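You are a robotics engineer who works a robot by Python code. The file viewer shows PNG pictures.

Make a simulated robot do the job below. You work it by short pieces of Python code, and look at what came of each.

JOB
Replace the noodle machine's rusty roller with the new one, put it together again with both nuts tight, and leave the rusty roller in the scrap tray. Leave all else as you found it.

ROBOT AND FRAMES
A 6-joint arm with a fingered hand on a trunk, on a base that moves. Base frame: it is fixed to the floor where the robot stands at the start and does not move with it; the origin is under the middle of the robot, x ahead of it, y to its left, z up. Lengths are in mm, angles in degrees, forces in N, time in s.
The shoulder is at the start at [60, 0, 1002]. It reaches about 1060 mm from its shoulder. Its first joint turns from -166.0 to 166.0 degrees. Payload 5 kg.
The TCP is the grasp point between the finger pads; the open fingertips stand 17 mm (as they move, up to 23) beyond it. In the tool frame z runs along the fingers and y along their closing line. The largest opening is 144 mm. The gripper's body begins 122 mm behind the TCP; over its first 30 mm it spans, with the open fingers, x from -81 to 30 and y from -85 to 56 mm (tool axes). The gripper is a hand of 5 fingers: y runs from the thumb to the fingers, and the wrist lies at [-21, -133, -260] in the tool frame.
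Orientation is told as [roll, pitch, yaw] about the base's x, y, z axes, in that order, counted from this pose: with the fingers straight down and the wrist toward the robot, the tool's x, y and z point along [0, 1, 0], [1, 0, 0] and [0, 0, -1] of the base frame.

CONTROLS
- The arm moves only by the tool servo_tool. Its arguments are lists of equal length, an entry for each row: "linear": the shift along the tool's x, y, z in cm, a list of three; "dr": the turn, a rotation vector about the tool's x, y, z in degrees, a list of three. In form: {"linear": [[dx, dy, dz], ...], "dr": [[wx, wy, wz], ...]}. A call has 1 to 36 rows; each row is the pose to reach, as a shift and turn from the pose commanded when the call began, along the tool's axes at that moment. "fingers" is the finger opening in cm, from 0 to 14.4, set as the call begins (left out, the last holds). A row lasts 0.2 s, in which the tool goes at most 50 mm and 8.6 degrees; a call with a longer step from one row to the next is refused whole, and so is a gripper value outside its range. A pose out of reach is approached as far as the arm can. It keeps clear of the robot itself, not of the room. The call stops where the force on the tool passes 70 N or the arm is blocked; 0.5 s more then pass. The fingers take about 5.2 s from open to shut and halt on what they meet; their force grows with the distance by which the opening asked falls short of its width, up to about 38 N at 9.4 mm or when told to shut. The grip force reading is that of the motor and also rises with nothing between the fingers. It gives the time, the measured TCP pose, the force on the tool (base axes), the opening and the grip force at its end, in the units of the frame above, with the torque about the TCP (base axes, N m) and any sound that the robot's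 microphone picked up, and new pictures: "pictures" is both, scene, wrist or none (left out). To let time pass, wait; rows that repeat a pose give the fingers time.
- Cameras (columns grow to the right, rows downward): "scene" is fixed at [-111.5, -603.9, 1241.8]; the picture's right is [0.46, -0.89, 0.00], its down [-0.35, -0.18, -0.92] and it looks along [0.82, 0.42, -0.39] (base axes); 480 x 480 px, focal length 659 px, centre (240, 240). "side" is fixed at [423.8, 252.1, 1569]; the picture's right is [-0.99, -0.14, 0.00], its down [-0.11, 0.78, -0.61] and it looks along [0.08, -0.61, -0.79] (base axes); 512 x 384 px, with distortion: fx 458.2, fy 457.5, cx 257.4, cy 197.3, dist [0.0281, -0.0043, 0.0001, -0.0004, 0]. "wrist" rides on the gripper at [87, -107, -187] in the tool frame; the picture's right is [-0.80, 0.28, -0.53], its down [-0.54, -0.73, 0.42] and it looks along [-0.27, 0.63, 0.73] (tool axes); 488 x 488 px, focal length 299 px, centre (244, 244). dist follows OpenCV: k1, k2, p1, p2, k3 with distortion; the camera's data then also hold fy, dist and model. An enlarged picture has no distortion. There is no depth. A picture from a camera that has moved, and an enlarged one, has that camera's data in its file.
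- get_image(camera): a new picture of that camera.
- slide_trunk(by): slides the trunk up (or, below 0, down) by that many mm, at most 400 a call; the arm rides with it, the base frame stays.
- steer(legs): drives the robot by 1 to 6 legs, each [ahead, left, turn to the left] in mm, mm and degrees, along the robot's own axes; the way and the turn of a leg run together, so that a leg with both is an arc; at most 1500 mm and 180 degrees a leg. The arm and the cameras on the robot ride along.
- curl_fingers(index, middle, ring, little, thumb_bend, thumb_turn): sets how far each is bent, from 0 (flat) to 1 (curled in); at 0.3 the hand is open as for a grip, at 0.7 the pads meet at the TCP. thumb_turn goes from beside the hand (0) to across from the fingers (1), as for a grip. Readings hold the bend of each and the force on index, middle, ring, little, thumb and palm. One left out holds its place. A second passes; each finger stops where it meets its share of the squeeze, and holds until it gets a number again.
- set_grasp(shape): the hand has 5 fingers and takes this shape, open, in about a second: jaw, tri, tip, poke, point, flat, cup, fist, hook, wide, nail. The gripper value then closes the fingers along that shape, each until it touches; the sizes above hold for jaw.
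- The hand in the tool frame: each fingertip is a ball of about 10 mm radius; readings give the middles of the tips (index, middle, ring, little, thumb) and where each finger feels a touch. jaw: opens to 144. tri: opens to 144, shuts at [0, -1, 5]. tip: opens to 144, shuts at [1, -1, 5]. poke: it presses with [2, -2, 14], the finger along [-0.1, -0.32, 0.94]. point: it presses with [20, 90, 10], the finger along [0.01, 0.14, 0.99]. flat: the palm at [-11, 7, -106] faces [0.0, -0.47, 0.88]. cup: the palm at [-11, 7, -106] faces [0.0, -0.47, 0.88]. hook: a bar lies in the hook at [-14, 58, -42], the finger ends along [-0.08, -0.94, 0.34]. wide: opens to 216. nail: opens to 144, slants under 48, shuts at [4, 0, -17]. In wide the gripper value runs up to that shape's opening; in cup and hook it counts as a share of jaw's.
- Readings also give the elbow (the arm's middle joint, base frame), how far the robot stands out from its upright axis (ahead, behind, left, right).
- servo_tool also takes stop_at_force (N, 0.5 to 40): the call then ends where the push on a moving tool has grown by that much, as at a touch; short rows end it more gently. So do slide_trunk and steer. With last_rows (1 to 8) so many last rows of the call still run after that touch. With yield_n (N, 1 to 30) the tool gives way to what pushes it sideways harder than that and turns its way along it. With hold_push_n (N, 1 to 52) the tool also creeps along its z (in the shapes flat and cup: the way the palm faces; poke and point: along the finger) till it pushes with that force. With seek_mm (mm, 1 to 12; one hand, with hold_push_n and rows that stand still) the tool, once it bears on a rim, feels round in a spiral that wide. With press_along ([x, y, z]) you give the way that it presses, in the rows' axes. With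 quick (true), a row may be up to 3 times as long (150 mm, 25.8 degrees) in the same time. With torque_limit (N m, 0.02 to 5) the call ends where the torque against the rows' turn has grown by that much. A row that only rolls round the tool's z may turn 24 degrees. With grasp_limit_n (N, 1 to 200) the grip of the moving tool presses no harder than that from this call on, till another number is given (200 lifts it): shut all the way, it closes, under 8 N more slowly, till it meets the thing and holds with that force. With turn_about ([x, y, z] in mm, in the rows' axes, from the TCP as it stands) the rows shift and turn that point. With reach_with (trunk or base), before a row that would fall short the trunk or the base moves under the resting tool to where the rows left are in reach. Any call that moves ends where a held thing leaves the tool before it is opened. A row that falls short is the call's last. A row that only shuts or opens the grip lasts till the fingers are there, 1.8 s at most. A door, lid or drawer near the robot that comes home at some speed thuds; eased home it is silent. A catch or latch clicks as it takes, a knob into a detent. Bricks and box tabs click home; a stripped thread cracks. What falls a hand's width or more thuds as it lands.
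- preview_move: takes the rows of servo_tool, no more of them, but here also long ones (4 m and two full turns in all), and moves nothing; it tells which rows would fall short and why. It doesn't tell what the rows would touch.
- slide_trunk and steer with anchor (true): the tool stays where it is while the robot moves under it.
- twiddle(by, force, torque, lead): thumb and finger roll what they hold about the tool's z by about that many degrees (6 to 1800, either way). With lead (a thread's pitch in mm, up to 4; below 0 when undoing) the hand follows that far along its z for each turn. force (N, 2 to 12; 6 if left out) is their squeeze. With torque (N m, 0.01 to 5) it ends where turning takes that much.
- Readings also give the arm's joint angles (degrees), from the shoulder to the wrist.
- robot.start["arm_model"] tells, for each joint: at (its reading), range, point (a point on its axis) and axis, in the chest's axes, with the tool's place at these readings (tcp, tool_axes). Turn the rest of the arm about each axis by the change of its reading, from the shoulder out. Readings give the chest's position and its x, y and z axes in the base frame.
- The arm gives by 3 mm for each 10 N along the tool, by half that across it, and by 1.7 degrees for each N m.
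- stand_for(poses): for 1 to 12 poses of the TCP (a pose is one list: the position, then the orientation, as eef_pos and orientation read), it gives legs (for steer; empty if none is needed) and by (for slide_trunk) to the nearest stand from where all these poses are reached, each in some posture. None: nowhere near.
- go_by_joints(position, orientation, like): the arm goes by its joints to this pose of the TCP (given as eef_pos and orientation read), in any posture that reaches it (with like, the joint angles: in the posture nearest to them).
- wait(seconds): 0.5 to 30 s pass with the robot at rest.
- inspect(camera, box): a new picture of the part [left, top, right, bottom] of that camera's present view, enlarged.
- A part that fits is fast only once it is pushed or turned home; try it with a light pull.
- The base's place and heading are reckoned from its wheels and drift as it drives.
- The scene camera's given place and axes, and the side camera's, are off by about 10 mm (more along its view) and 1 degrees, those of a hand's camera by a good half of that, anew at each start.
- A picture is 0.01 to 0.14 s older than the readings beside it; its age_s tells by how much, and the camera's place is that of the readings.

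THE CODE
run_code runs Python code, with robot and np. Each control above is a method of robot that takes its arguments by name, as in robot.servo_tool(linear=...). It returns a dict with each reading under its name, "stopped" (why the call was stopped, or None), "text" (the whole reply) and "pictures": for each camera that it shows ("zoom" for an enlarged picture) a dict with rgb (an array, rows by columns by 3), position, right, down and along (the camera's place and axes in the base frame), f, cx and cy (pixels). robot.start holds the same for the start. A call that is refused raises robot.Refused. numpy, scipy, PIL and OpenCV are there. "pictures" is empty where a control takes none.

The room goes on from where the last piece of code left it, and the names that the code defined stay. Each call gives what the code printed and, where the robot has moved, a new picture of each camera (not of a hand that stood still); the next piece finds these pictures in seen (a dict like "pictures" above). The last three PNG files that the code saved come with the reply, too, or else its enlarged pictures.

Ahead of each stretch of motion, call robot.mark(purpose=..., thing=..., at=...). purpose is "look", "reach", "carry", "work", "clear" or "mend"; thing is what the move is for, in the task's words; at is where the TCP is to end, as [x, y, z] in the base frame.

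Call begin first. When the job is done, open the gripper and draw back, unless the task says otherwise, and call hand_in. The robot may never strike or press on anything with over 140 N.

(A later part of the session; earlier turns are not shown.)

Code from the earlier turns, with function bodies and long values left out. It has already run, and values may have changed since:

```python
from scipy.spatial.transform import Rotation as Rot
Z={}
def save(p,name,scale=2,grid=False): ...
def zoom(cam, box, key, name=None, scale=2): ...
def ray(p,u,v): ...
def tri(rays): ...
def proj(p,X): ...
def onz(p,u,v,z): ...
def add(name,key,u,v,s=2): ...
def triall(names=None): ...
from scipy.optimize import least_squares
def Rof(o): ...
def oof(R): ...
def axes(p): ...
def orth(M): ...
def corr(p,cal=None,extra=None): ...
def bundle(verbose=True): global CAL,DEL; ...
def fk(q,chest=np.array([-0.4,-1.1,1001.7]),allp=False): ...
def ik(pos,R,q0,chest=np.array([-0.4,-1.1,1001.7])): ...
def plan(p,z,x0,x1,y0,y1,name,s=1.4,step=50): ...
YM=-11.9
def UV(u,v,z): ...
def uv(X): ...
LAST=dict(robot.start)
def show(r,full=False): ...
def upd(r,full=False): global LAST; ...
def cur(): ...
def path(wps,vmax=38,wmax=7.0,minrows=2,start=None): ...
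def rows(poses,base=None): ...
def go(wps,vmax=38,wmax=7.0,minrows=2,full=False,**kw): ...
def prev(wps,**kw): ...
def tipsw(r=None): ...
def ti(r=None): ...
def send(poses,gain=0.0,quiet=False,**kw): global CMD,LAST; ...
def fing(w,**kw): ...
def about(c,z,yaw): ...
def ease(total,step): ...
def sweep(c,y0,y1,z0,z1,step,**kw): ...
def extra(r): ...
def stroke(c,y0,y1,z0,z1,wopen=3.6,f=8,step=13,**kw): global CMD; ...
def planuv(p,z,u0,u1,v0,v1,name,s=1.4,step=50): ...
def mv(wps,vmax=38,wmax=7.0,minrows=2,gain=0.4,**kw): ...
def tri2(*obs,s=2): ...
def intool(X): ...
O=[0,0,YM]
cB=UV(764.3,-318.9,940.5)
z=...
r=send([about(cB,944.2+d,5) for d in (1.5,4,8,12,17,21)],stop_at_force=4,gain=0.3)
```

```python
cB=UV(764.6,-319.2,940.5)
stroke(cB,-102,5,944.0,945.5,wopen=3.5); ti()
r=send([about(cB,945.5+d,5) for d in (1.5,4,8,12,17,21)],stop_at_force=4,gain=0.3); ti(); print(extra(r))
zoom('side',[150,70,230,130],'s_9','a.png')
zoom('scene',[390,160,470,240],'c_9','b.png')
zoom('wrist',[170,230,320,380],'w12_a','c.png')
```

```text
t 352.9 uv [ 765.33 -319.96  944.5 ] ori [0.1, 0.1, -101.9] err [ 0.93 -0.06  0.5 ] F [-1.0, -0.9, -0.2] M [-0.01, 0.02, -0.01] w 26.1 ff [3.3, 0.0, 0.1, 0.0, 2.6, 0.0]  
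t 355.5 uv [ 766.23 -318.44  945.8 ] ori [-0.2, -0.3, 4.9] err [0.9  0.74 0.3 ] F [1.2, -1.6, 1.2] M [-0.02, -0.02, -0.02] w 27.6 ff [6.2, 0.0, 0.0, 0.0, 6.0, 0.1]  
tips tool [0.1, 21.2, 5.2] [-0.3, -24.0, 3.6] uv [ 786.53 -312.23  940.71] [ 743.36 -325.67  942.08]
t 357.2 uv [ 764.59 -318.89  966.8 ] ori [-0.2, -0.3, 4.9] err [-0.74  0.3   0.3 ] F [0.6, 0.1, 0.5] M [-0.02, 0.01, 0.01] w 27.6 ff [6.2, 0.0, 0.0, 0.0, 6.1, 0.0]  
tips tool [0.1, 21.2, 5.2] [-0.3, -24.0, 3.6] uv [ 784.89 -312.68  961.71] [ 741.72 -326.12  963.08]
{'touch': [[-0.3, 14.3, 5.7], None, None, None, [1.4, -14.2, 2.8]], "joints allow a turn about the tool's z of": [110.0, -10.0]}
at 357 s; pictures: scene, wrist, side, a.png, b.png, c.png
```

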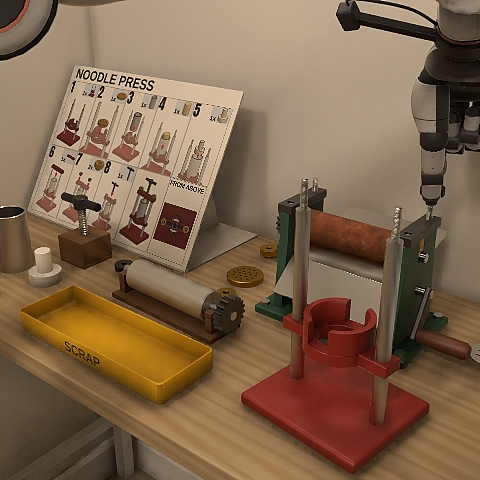

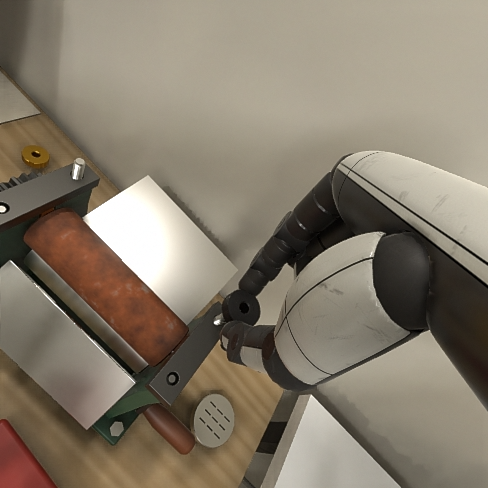

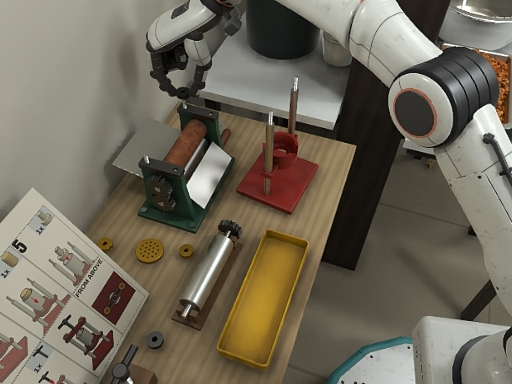

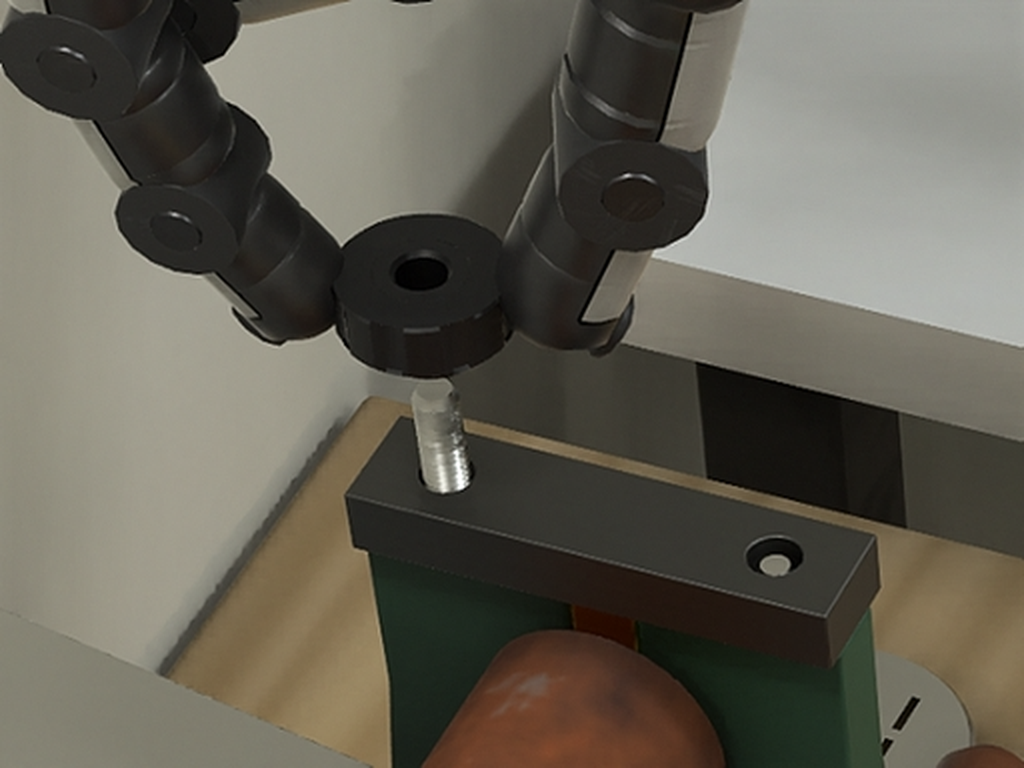

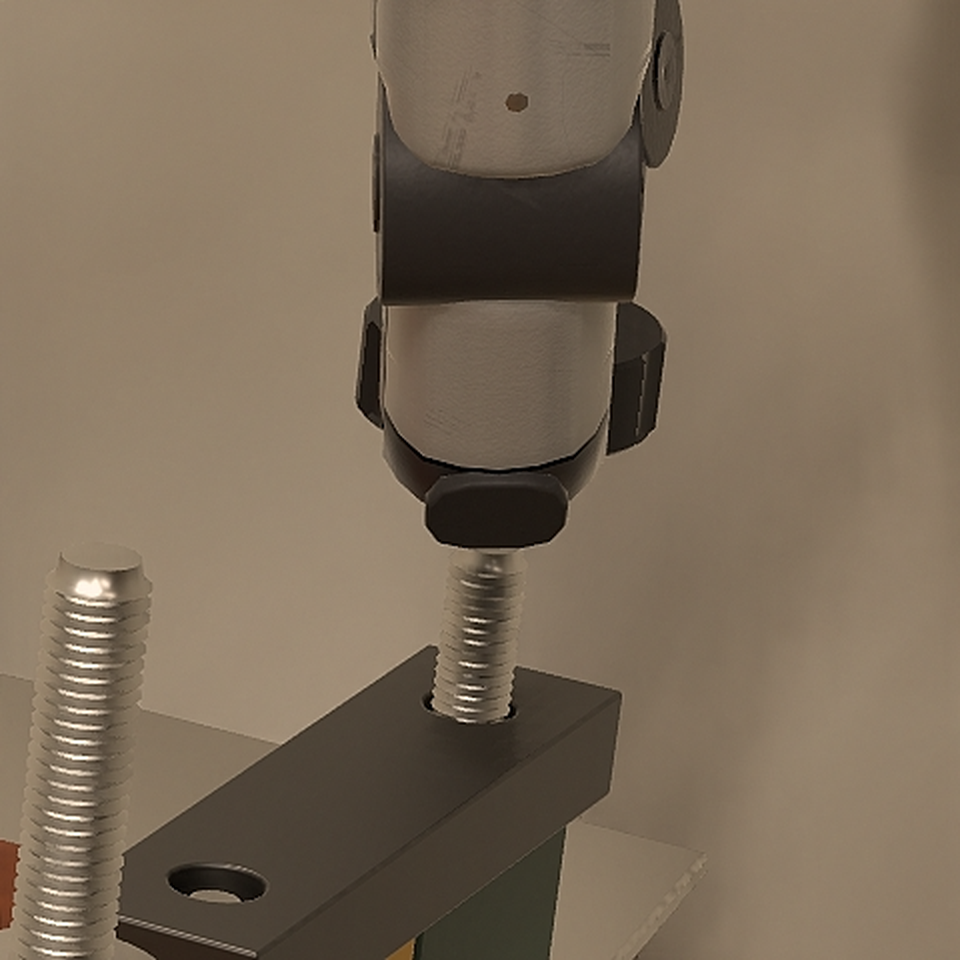

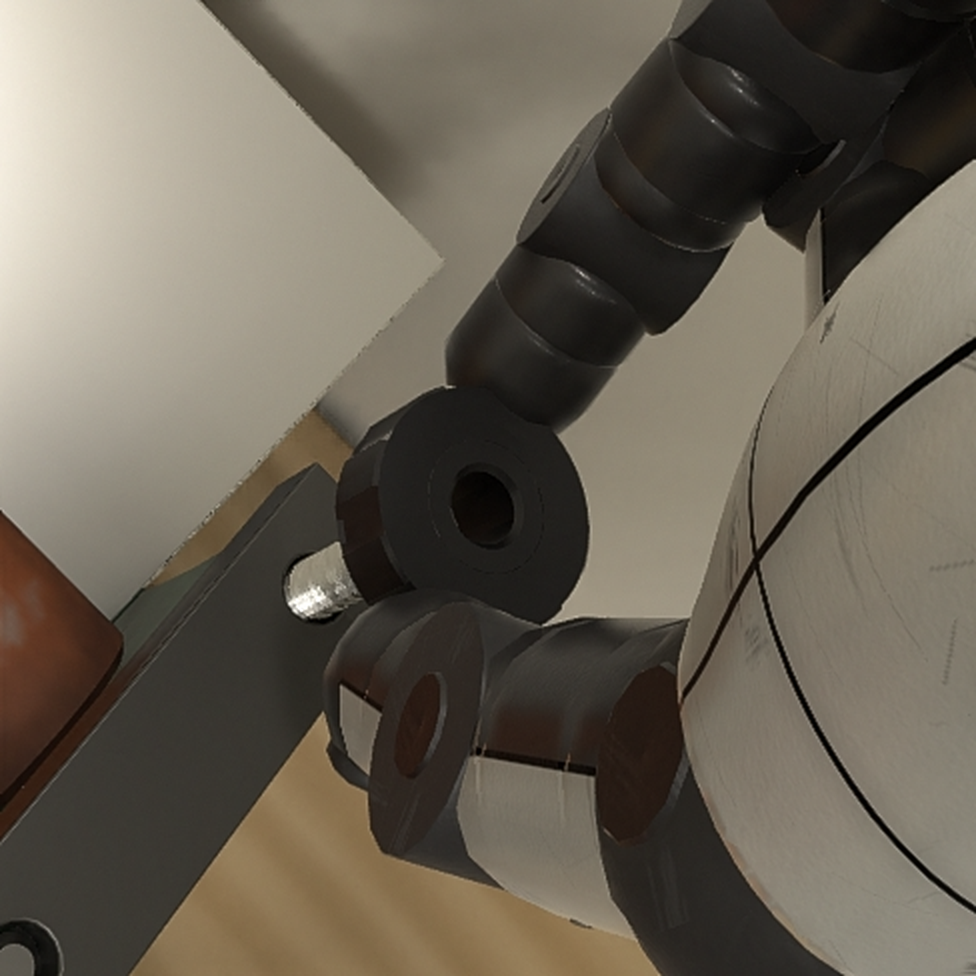

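```python
X,e=tri2(('s_9',420,270),('w12_a',486,506)); print(uv(X),e,intool(X))
spotB=UV(563,125,778)
robot.mark(purpose='carry',thing='right nut',at=[float(x) for x in spotB])
mv([(UV(735,-240,985),[0,0,2]),(UV(660,-60,975),[0,0,-6]),(UV(580,95,890),O),(UV(563,125,830),O),(UV(563,125,788),O)],vmax=38)
r=send([(UV(563,125,z),Rof(O)) for z in (785,782.5,780.5,779,778,777,776,775,774)],stop_at_force=1.5); ti()
if r['stopped']:
    NUTB=cur()
    robot.mark(purpose='clear',thing='right nut',at=[float(x) for x in UV(563,125,850)])
    fing(4.0)
zoom('scene',[50,230,150,330],'c_7','b.png')
zoom('wrist',[170,230,320,380],'w13_a','c.png')
```

```text
[ 766.76 -322.    961.6 ] [0.11 0.11] [-3.58  1.15  5.21]
t 362.0 uv [560.82 123.8  787.2 ] ori [0.1, 0.0, -11.9] err [-2.18 -1.2  -0.8 ] F [0.4, 0.2, -0.9] M [0.0, 0.07, 0.02] w 27.6 ff [6.1, 0.0, 0.0, 0.1, 6.0, 0.0]  
t 364.2 uv [562.05 124.78 777.7 ] ori [0.1, 0.0, -11.8] err [0. 0. 0.] F [-0.5, 0.0, 0.3] M [-0.01, -0.01, 0.01] w 26.5 ff [6.2, 0.0, 0.0, 0.1, 6.4, 0.0] stopped in row 9: the force on the tool changed by as much as was asked; the commanded pose now lies on the row's line, as far along as the tool got 
tips tool [-0.1, 21.5, 4.5] [-0.3, -24.0, 3.6] uv [583.55 124.72 773.2 ] [538.05 124.44 774.1 ]
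t 366.5 uv [562.45 126.29 778.4 ] ori [0.1, 0.0, -11.9] err [0.4  1.51 0.7 ] F [1.1, 0.2, 1.0] M [-0.01, -0.05, 0.01] w 40.5 ff [1.1, 0.1, 0.0, 0.1, 0.1, 0.0]
at 366 s; pictures: scene, wrist, side, b.png, c.png
```

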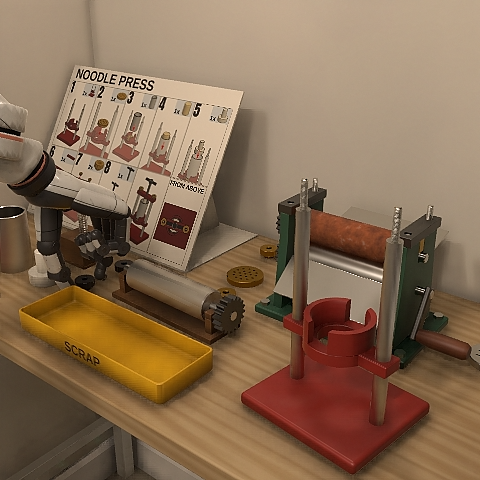

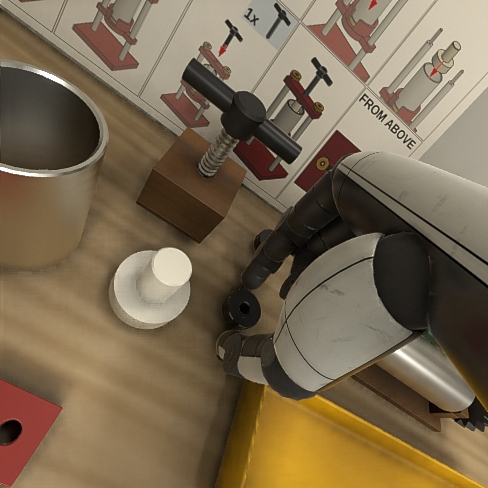

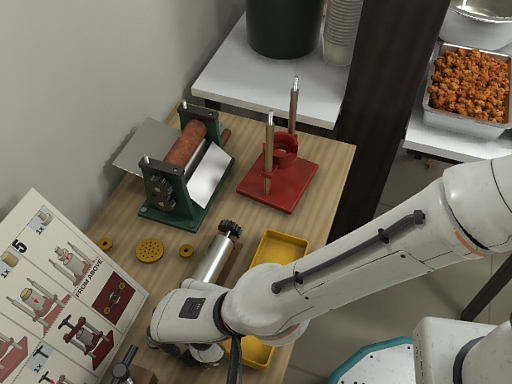

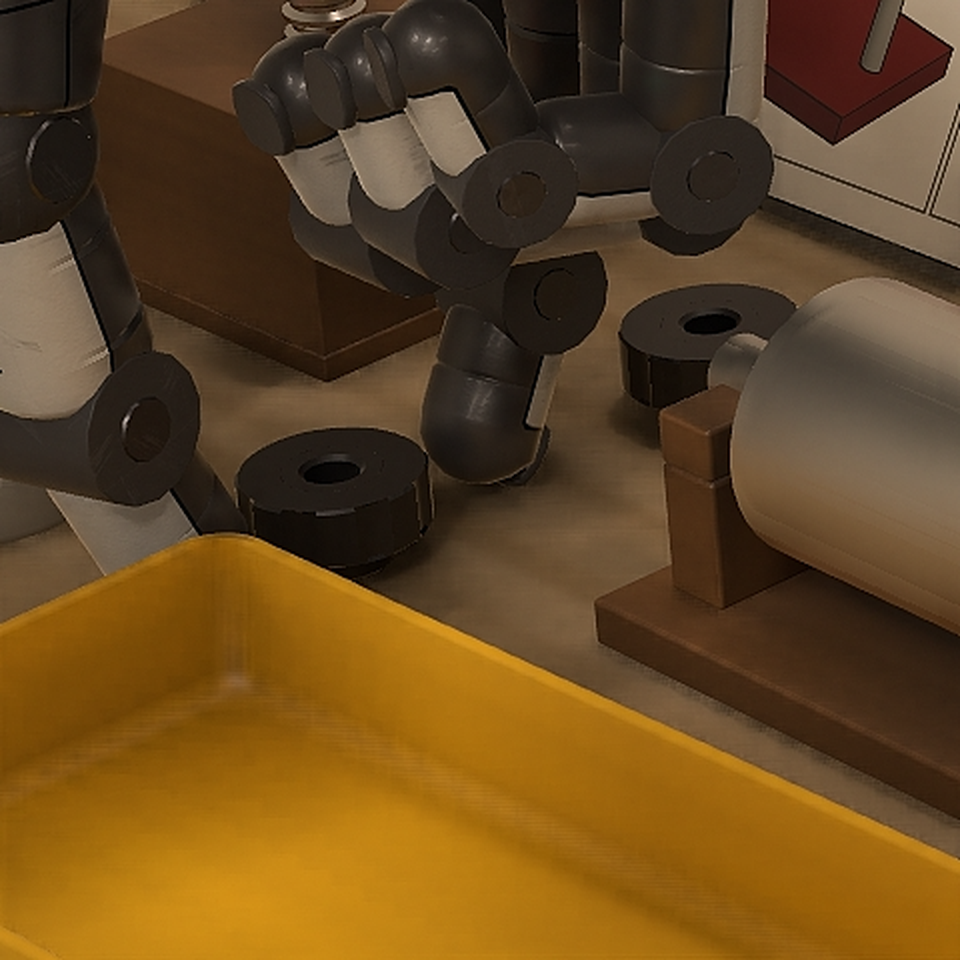

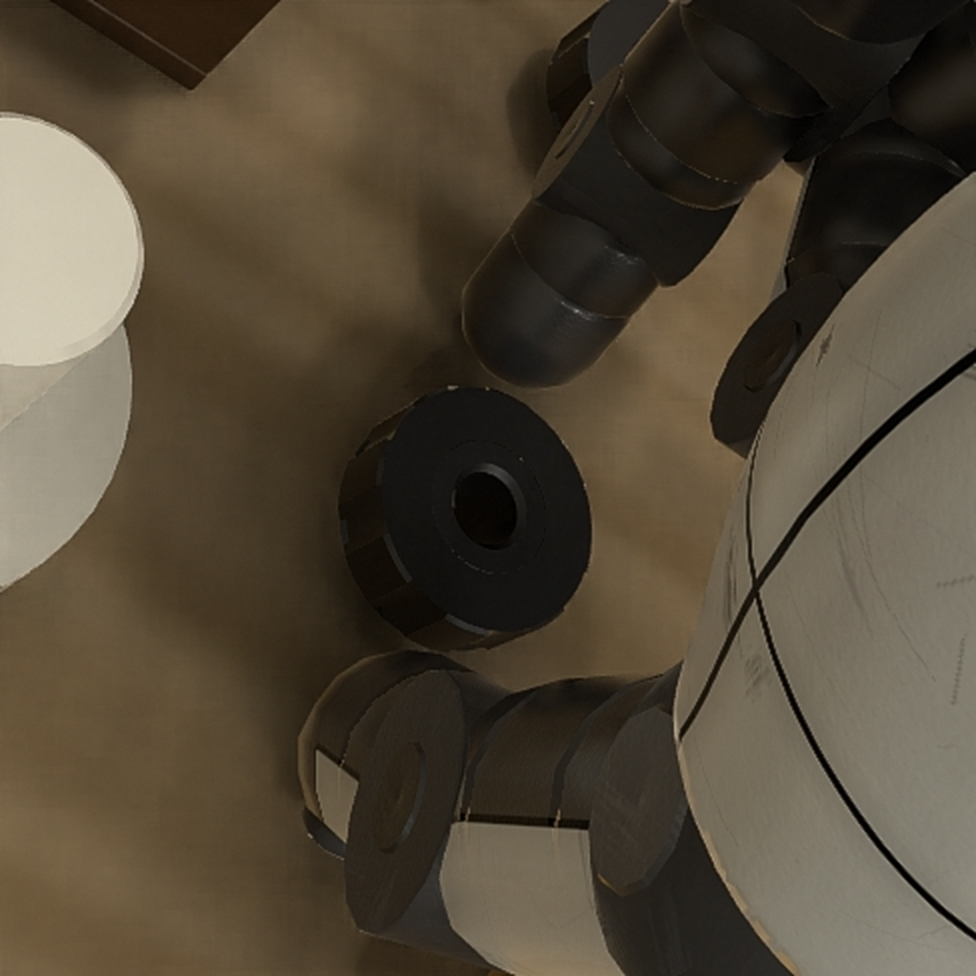

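```python
X,e=tri2(('c_7',331,467),('w13_a',490,506)); print('nutB top',uv(X),e,intool(X)); NUTB_X=X
zoom('wrist',[0,0,488,488],'w13_all')
planuv(Z['w13_all'],761,380,720,0,350,'a.png',2.5)
def onv(k,u,v,vv,s=2):
    o,d=ray(corr(Z[k]),u/s,v/s); o=uv(o); d=uv(d); return o+d*(vv-o[1])/d[1]
def onu(k,u,v,uu,s=2):
    o,d=ray(corr(Z[k]),u/s,v/s); o=uv(o); d=uv(d); return o+d*(uu-o[0])/d[0]
def onzz(k,u,v,z,s=2): return uv(onz(corr(Z[k]),u/s,v/s,z))
print('cap B outer face',[onv('c_1b',*a,-328.6) for a in [(317,534),(307,641),(682,272),(671,371)]])
print('wall outer',[onu('c_1b',*a) for a in [(495,761,735.1)]])
print('slot',[onv('c_1b',*a,-324) for a in [(390,824),(404,700),(419,562),(483,512),(270,633),(626,404)]])
print('brass',[onv('c_1b',*a,-322.5) for a in [(415,697),(458,668),(430,555),(474,520)]])
print('tray',[tri2(('s_t',*a),('c_t',*b)) for a,b in [((762,160),(727,512)),((930,208),(546,633)),((560,645),(246,294)),((760,715),(66,380))]])
print([uv(tri2(('s_t',*a),('c_t',*b))[0]) for a,b in [((762,160),(727,512)),((930,208),(546,633)),((560,645),(246,294)),((760,715),(66,380))]])
zoom('scene',[400,205,470,275],'c_x','b.png')
zoom('side',[130,145,200,200],'s_x','c.png')
```

```text
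nutB top [561.85 124.9  777.64] [0.7 0.7] [-1.39 -0.59  0.76]
cap B outer face [array([ 691.99, -328.6 ,  922.33]), array([ 692.47, -328.6 ,  910.73]), array([ 778.76, -328.6 ,  922.24]), array([ 779.31, -328.6 ,  910.8 ])]
wall outer [array([ 735.1 , -332.16,  882.83])]
slot [array([ 729.68, -324.  ,  875.24]), array([ 729.51, -324.  ,  889.43]), array([ 729.18, -324.  ,  905.03]), array([ 744.35, -324.  ,  905.35]), array([ 694.15, -324.  ,  909.68]), array([ 779.89, -324.  ,  905.62])]
brass [array([ 735.98, -322.5 ,  886.96]), array([ 746.47, -322.5 ,  886.45]), array([ 735.5 , -322.5 ,  903.19]), array([ 745.97, -322.5 ,  903.48])]
tray [(array([ 477.22, -268.57,  790.92]), array([0.64, 0.64])), (array([ 389.74, -250.92,  791.42]), array([0.07, 0.07])), (array([531.57,  -8.  , 790.16]), array([0.43, 0.43])), (array([443.73,   8.7 , 789.62]), array([1.18, 1.18]))]
[array([ 522.35, -164.39,  790.92]), array([ 433.1 , -165.16,  791.42]), array([521.79, 101.78, 790.16]), array([432.4 , 100.01, 789.62])]
at 366 s; pictures: a.png, b.png, c.png
```

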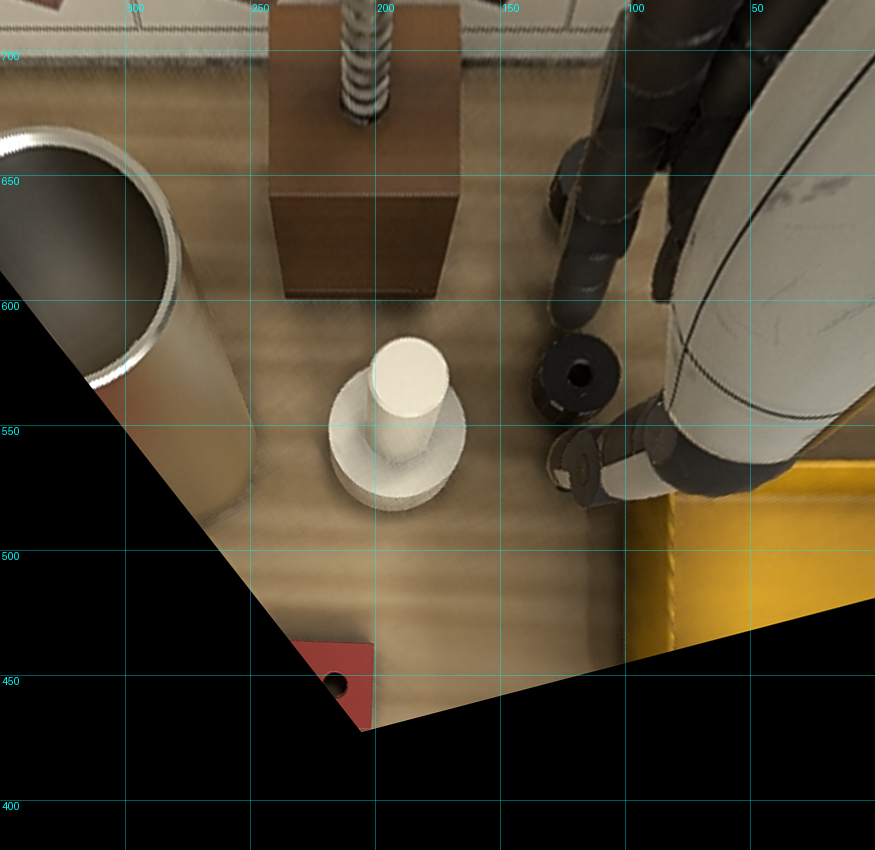

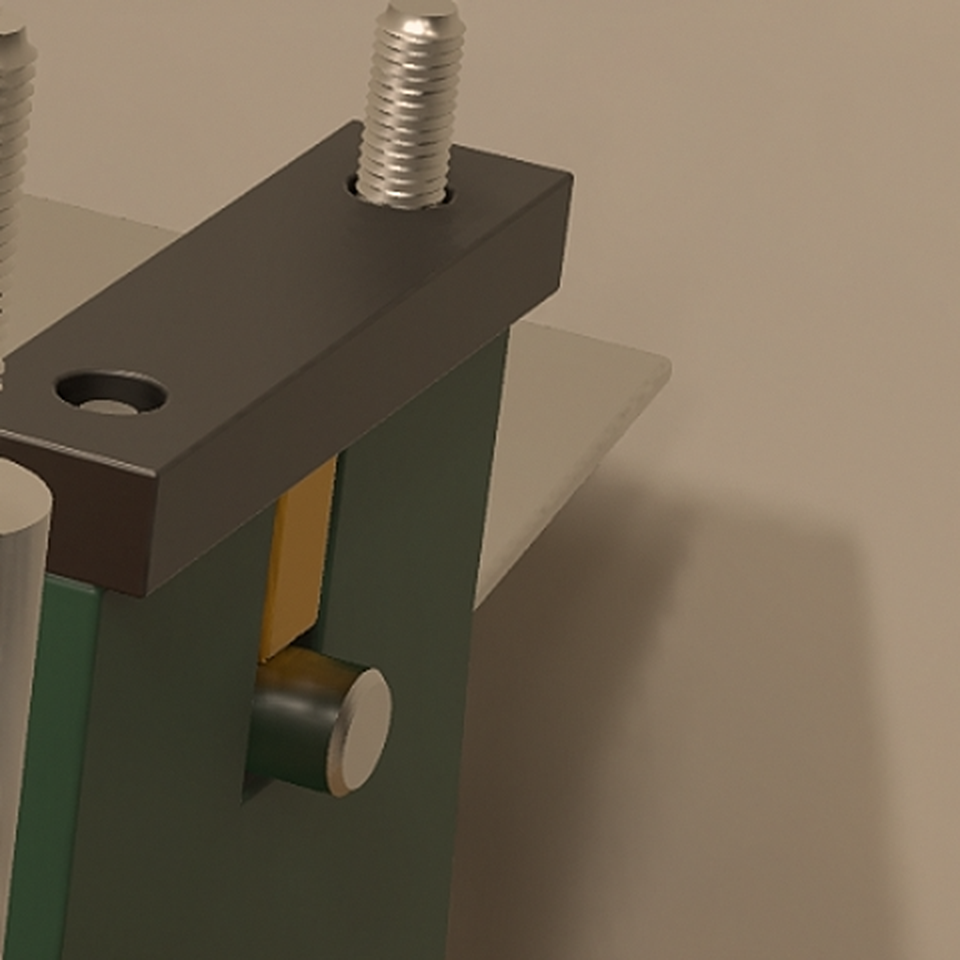

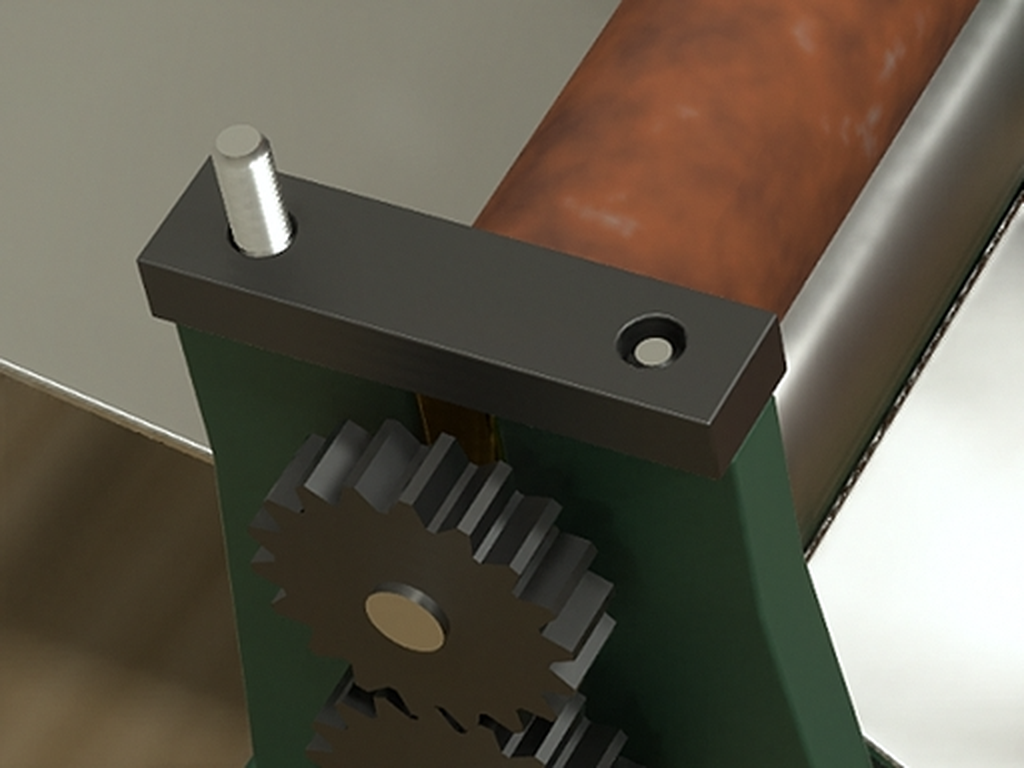

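```python
mv([(UV(563,122,825),O)],vmax=25)
capA=UV(735.3,-148.5,922.4); capB=UV(735.0,-318.7,922.4)
gcA=capA+UV(1.0,0,0.3)
robot.mark(purpose='reach',thing='left bearing cap',at=[float(x) for x in gcA])
mv([(UV(600,40,925),O),(UV(700,-110,985),O),(gcA+[0,0,48],O),(gcA+[0,0,25],O)],vmax=32,fingers=10.2,gain=0.6); ti()
mv([(gcA,O)],vmax=12,gain=0.5); ti()
zoom('side',[105,115,215,200],'s_10','a.png')
zoom('scene',[260,150,350,240],'c_10','b.png')
zoom('wrist',[150,210,330,410],'w14_a','c.png')
```

```text
t 367.9 uv [562.69 121.75 824.1 ] ori [0.1, 0.0, -11.8] err [-0.31 -0.25 -0.9 ] F [-0.1, 0.1, -0.5] M [0.0, -0.01, 0.02] w 39.9 ff [0.1, 0.0, 0.1, 0.1, 0.0, 0.0]  
t 371.7 uv [ 736.36 -149.06  946.9 ] ori [0.1, 0.1, -11.8] err [ 0.06 -0.56 -0.8 ] F [-0.1, -0.5, -0.8] M [-0.01, 0.0, -0.02] w 104.6 ff [0.1, 0.0, 0.0, 0.0, 0.1, 0.1]  
tips tool [-0.7, 59.7, 5.9] [0.1, -63.5, 5.1] uv [ 796.05 -149.65  940.89] [ 672.85 -149.06  941.91]
t 373.0 uv [ 737.21 -147.76  924.3 ] ori [0.1, 0.1, -11.8] err [0.91 0.74 1.6 ] F [0.2, -0.2, 0.3] M [0.0, -0.02, 0.02] w 104.6 ff [0.0, 0.1, 0.0, 0.0, 0.0, 0.0]  
tips tool [-0.7, 59.7, 5.9] [0.1, -63.5, 5.1] uv [ 796.9  -148.34  918.29] [ 673.7  -147.76  919.31]
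at 373 s; pictures: scene, wrist, side, a.png, b.png, c.png
```

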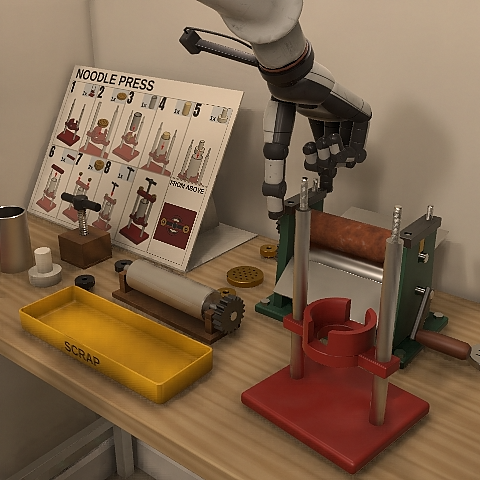

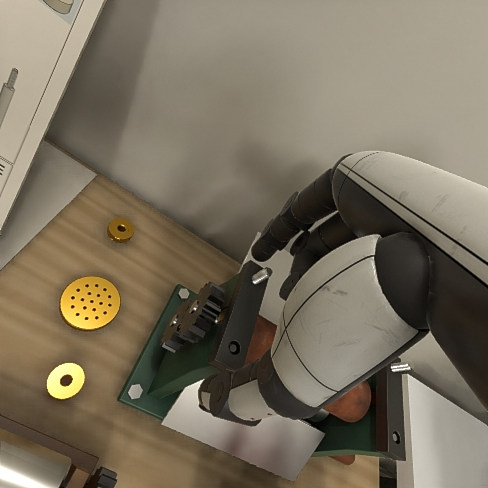

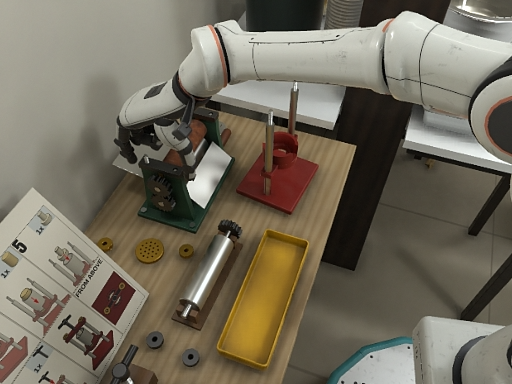

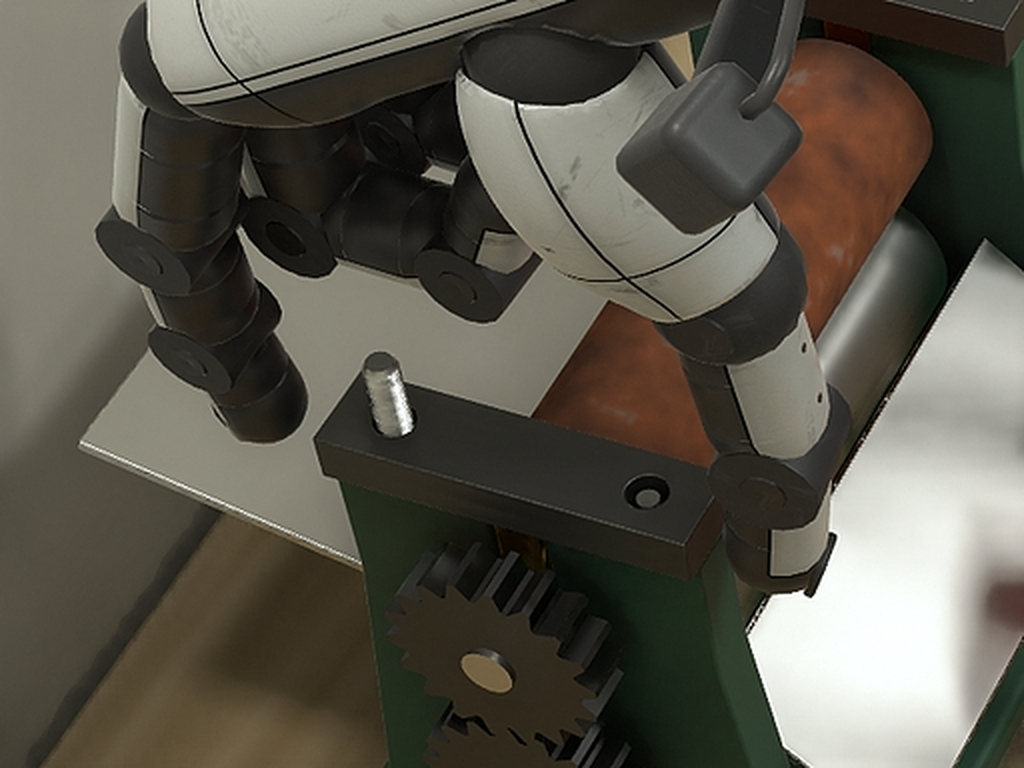

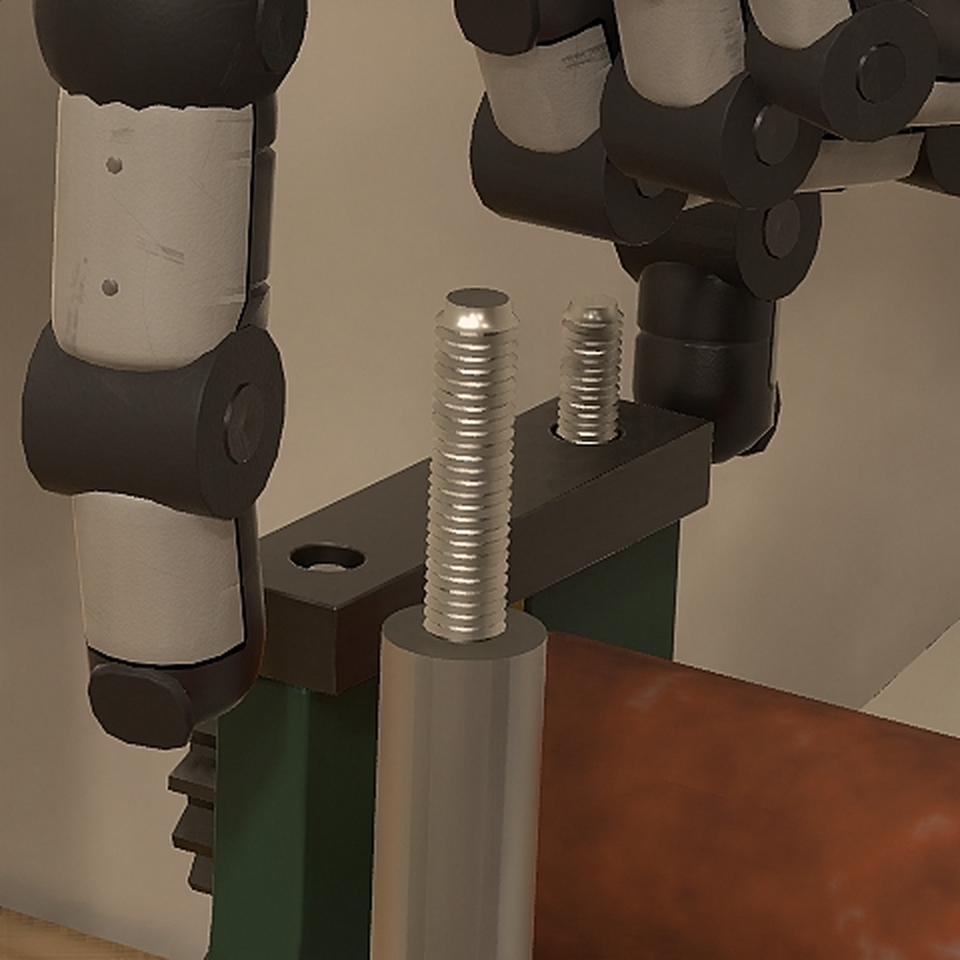

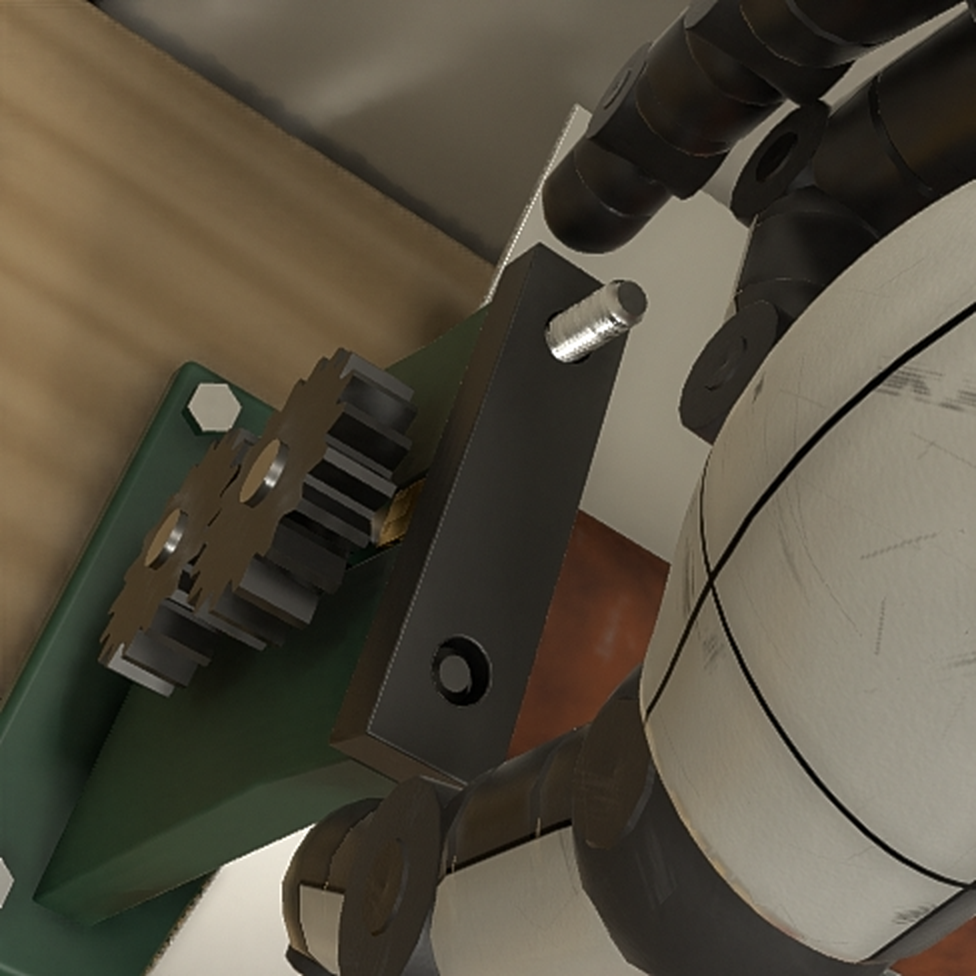

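```python
gcA=UV(736.5,-148.8,922.2)
r=send([(gcA,Rof(O))]*6,fingers=0,grasp_limit_n=10,gain=0.4); ti(); print(extra(r))
GA0=cur()
zoom('wrist',[150,210,330,410],'w15_a')
robot.mark(purpose='carry',thing='left bearing cap',at=[float(x) for x in UV(465,145,795)])
r=send([(gcA+[0,0,d],Rof(O)) for d in (2,6,11,16,21,26,31,36,40)],stop_at_force=6,gain=0.3); ti(); print(extra(r))
zoom('side',[105,115,215,200],'s_11','a.png')
zoom('scene',[260,140,350,230],'c_11','b.png')
zoom('wrist',[150,210,330,410],'w16_a','c.png')
```

```text
t 374.6 uv [ 736.57 -148.61  920.9 ] ori [-0.3, -0.1, -11.8] err [ 0.07  0.19 -1.3 ] F [-0.8, -1.3, 0.7] M [0.02, -0.02, 0.03] w 85.1 ff [5.4, 0.1, 0.0, 0.0, 5.7, 0.1]  
tips tool [0.3, 51.2, 6.1] [-0.1, -55.6, 5.1] uv [ 787.78 -148.25  914.89] [ 680.98 -148.83  915.7 ]
{'touch': [[0.4, 42.8, 6.4], None, None, None, [0.2, -45.5, 4.8]], "joints allow a turn about the tool's z of": [10.0, -80.0]}
t 377.0 uv [ 737.3  -148.66  963.3 ] ori [-0.3, -0.1, -11.8] err [0.8  0.14 1.1 ] F [0.0, -0.8, -1.4] M [-0.02, 0.02, 0.05] w 82.3 ff [9.3, 0.1, 0.0, 0.1, 9.3, 0.1]  
tips tool [0.3, 51.2, 6.1] [-0.6, -53.7, 3.6] uv [ 788.51 -148.3   957.29] [ 683.61 -149.37  959.61]
{'touch': [[-0.4, 42.3, 6.0], None, None, None, [0.5, -46.4, 4.0]], "joints allow a turn about the tool's z of": [120.0, -70.0]}
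at 377 s; pictures: scene, wrist, side, a.png, b.png, c.png
```

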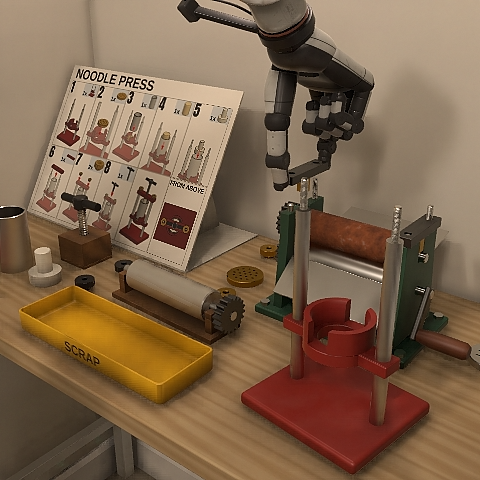

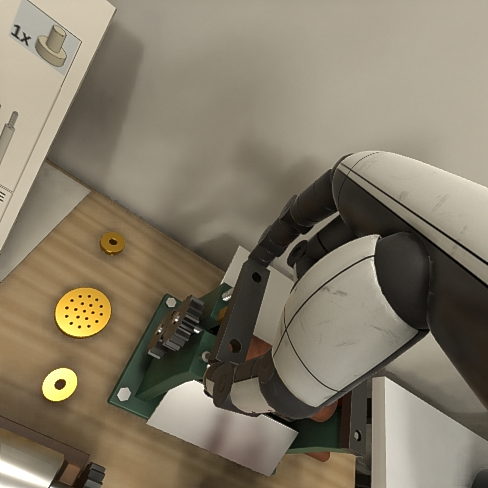

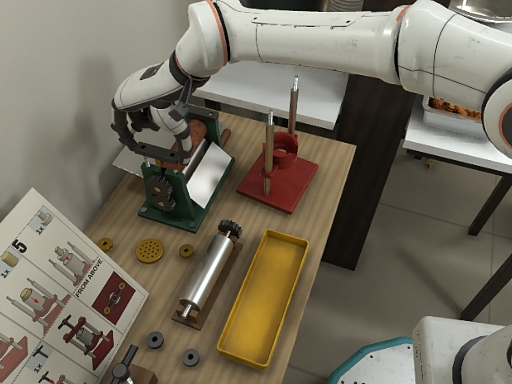

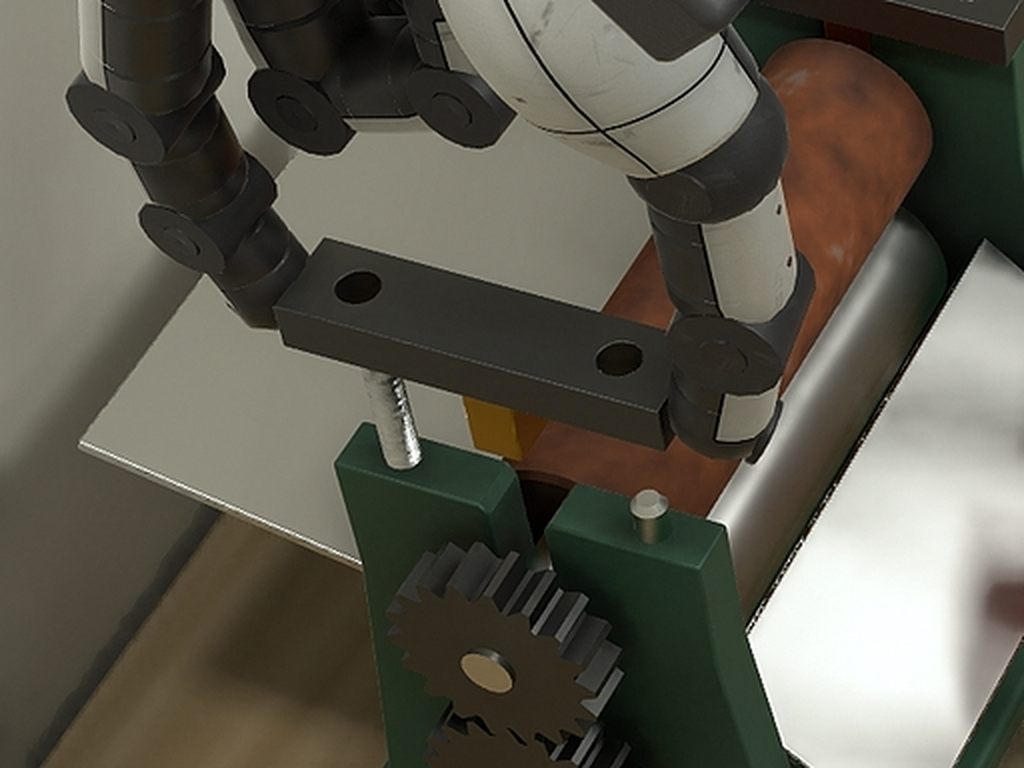

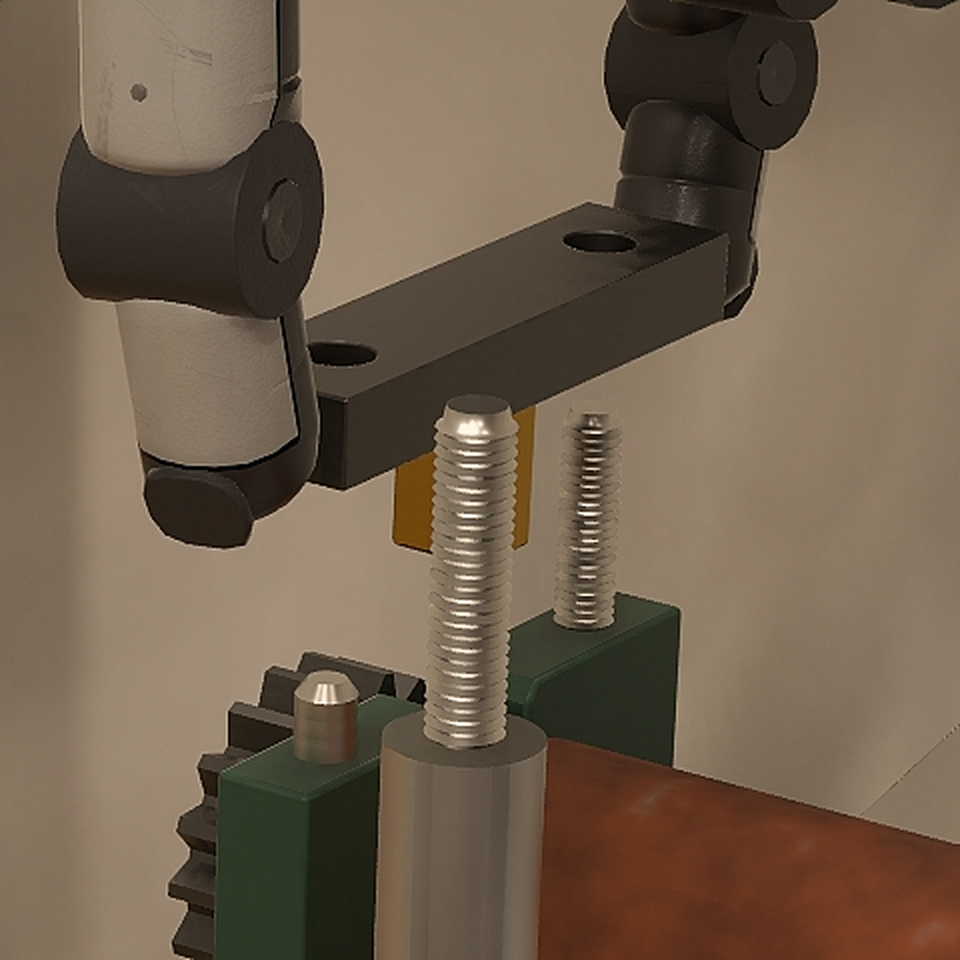

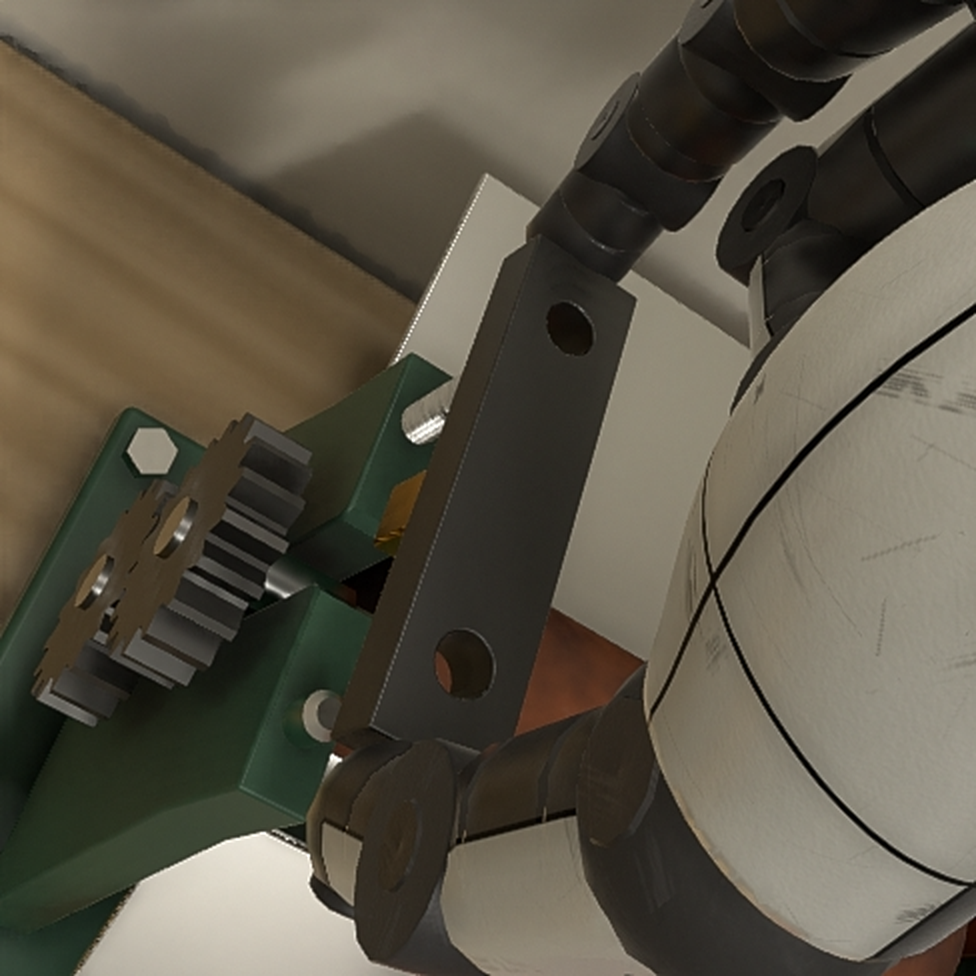

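```python
CM={'hb':(29.9,0,0),'hf':(-29.9,0,0)}
for a,sx in (('b',1),('f',-1)):
    for b,sy in (('l',1),('r',-1)):
        CM[a+b+'t']=(43.5*sx,10.8*sy,0); CM[a+b+'u']=(43.5*sx,10.8*sy,-11.7)
RM=Rot.from_euler('z',YM,degrees=True).as_matrix()
def fitcap(obs,x0=None,s=2,yaw0=0):
    C={k:corr(Z[k]) for k in {o[1] for o in obs}}
    def f(x):
        R=RM@Rot.from_euler('xyz',x[3:],degrees=True).as_matrix(); p=RM@x[:3]
        return np.concatenate([proj(C[k],p+R@np.array(CM[n]))*s-[u,v] for n,k,u,v in obs])
    x0=np.concatenate([uv(cur()[0]) if x0 is None else x0,[0,0,yaw0]])
    so=least_squares(f,x0); print('cap uvz',so.x[:3],'rpy',so.x[3:],'rms',np.sqrt(np.mean(so.fun**2)).round(2))
    return RM@so.x[:3],RM@Rot.from_euler('xyz',so.x[3:],degrees=True).as_matrix()
S=[('hb','s_11',358,287),('hf','s_11',619,358),('blt','s_11',275,306),('brt','s_11',324,238),('flt','s_11',660,413),('flu','s_11',665,449),('blu','s_11',284,343)]
Cc=[('hb','c_11',600,241),('hf','c_11',339,353),('blt','c_11',590,202),('brt','c_11',727,235),('bru','c_11',723,319),('frt','c_11',346,399),('fru','c_11',344,490)]
W=[('hb','w16_a',570,328),('hf','w16_a',465,664),('blt','w16_a',540,235),('brt','w16_a',636,298),('flt','w16_a',370,727),('flu','w16_a',331,738)]
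print(uv(cur()[0]),LAST['orientation'])
pc,Rc_=fitcap(S+Cc); fitcap(S+Cc+W); fitcap(W)
print('tongue',onv('s_11',474,448,-142.5),onv('s_11',523,460,-142.5),onv('c_11',393,541,-142.5),onv('c_11',529,543,-154.5))
print('seated')
fitcap([('hf','s_10',646,492),('blt','s_10',314,438),('flt','s_10',685,545),('flu','s_10',690,579),('blu','s_10',323,474),('hf','c_10',327,556),('brt','c_10',713,423),('bru','c_10',709,505),('frt','c_10',336,606),('fru','c_10',334,694)])
fitcap([('hf','w14_a',461,671),('blt','w14_a',539,243),('flt','w14_a',368,733),('flu','w14_a',330,743),('frt','w14_a',500,800)][:4]+[('hb','w14_a',569,336)])
print('slot', onzz('s_11',487,509,910.8),onzz('s_11',546,529,910.8),onzz('s_11',510,463,910.8),onzz('s_11',577,484,910.8), onzz('s_11',700,569,910.8),onzz('s_11',727,526,910.8))
```

```text
[ 737.3  -148.66  963.3 ] [-0.3, -0.1, -11.8]
cap uvz [ 735.49 -148.54  963.08] rpy [0.62 0.3  0.16] rms 1.36
cap uvz [ 735.2  -149.04  963.41] rpy [1.26 0.35 0.35] rms 2.84
cap uvz [ 735.52 -149.83  963.4 ] rpy [ 0.19 -0.31  0.62] rms 0.83
tongue [ 741.98 -142.5   928.65] [ 730.34 -142.5   929.32] [ 728.41 -142.5   931.04] [ 741.69 -154.5   929.7 ]
seated
cap uvz [ 735.32 -148.61  922.61] rpy [ 0.23  0.19 -0.05] rms 0.94
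cap uvz [ 735.65 -149.32  921.22] rpy [-0.13 -0.92  0.59] rms 0.71
slot [ 741.49 -141.2   910.8 ] [ 727.05 -140.45  910.8 ] [ 743.   -154.77  910.8 ] [ 726.67 -154.3   910.8 ] [ 691.34 -141.59  910.8 ] [ 691.2  -154.53  910.8 ]
at 377 s; pictures: none, as the robot has not moved
```

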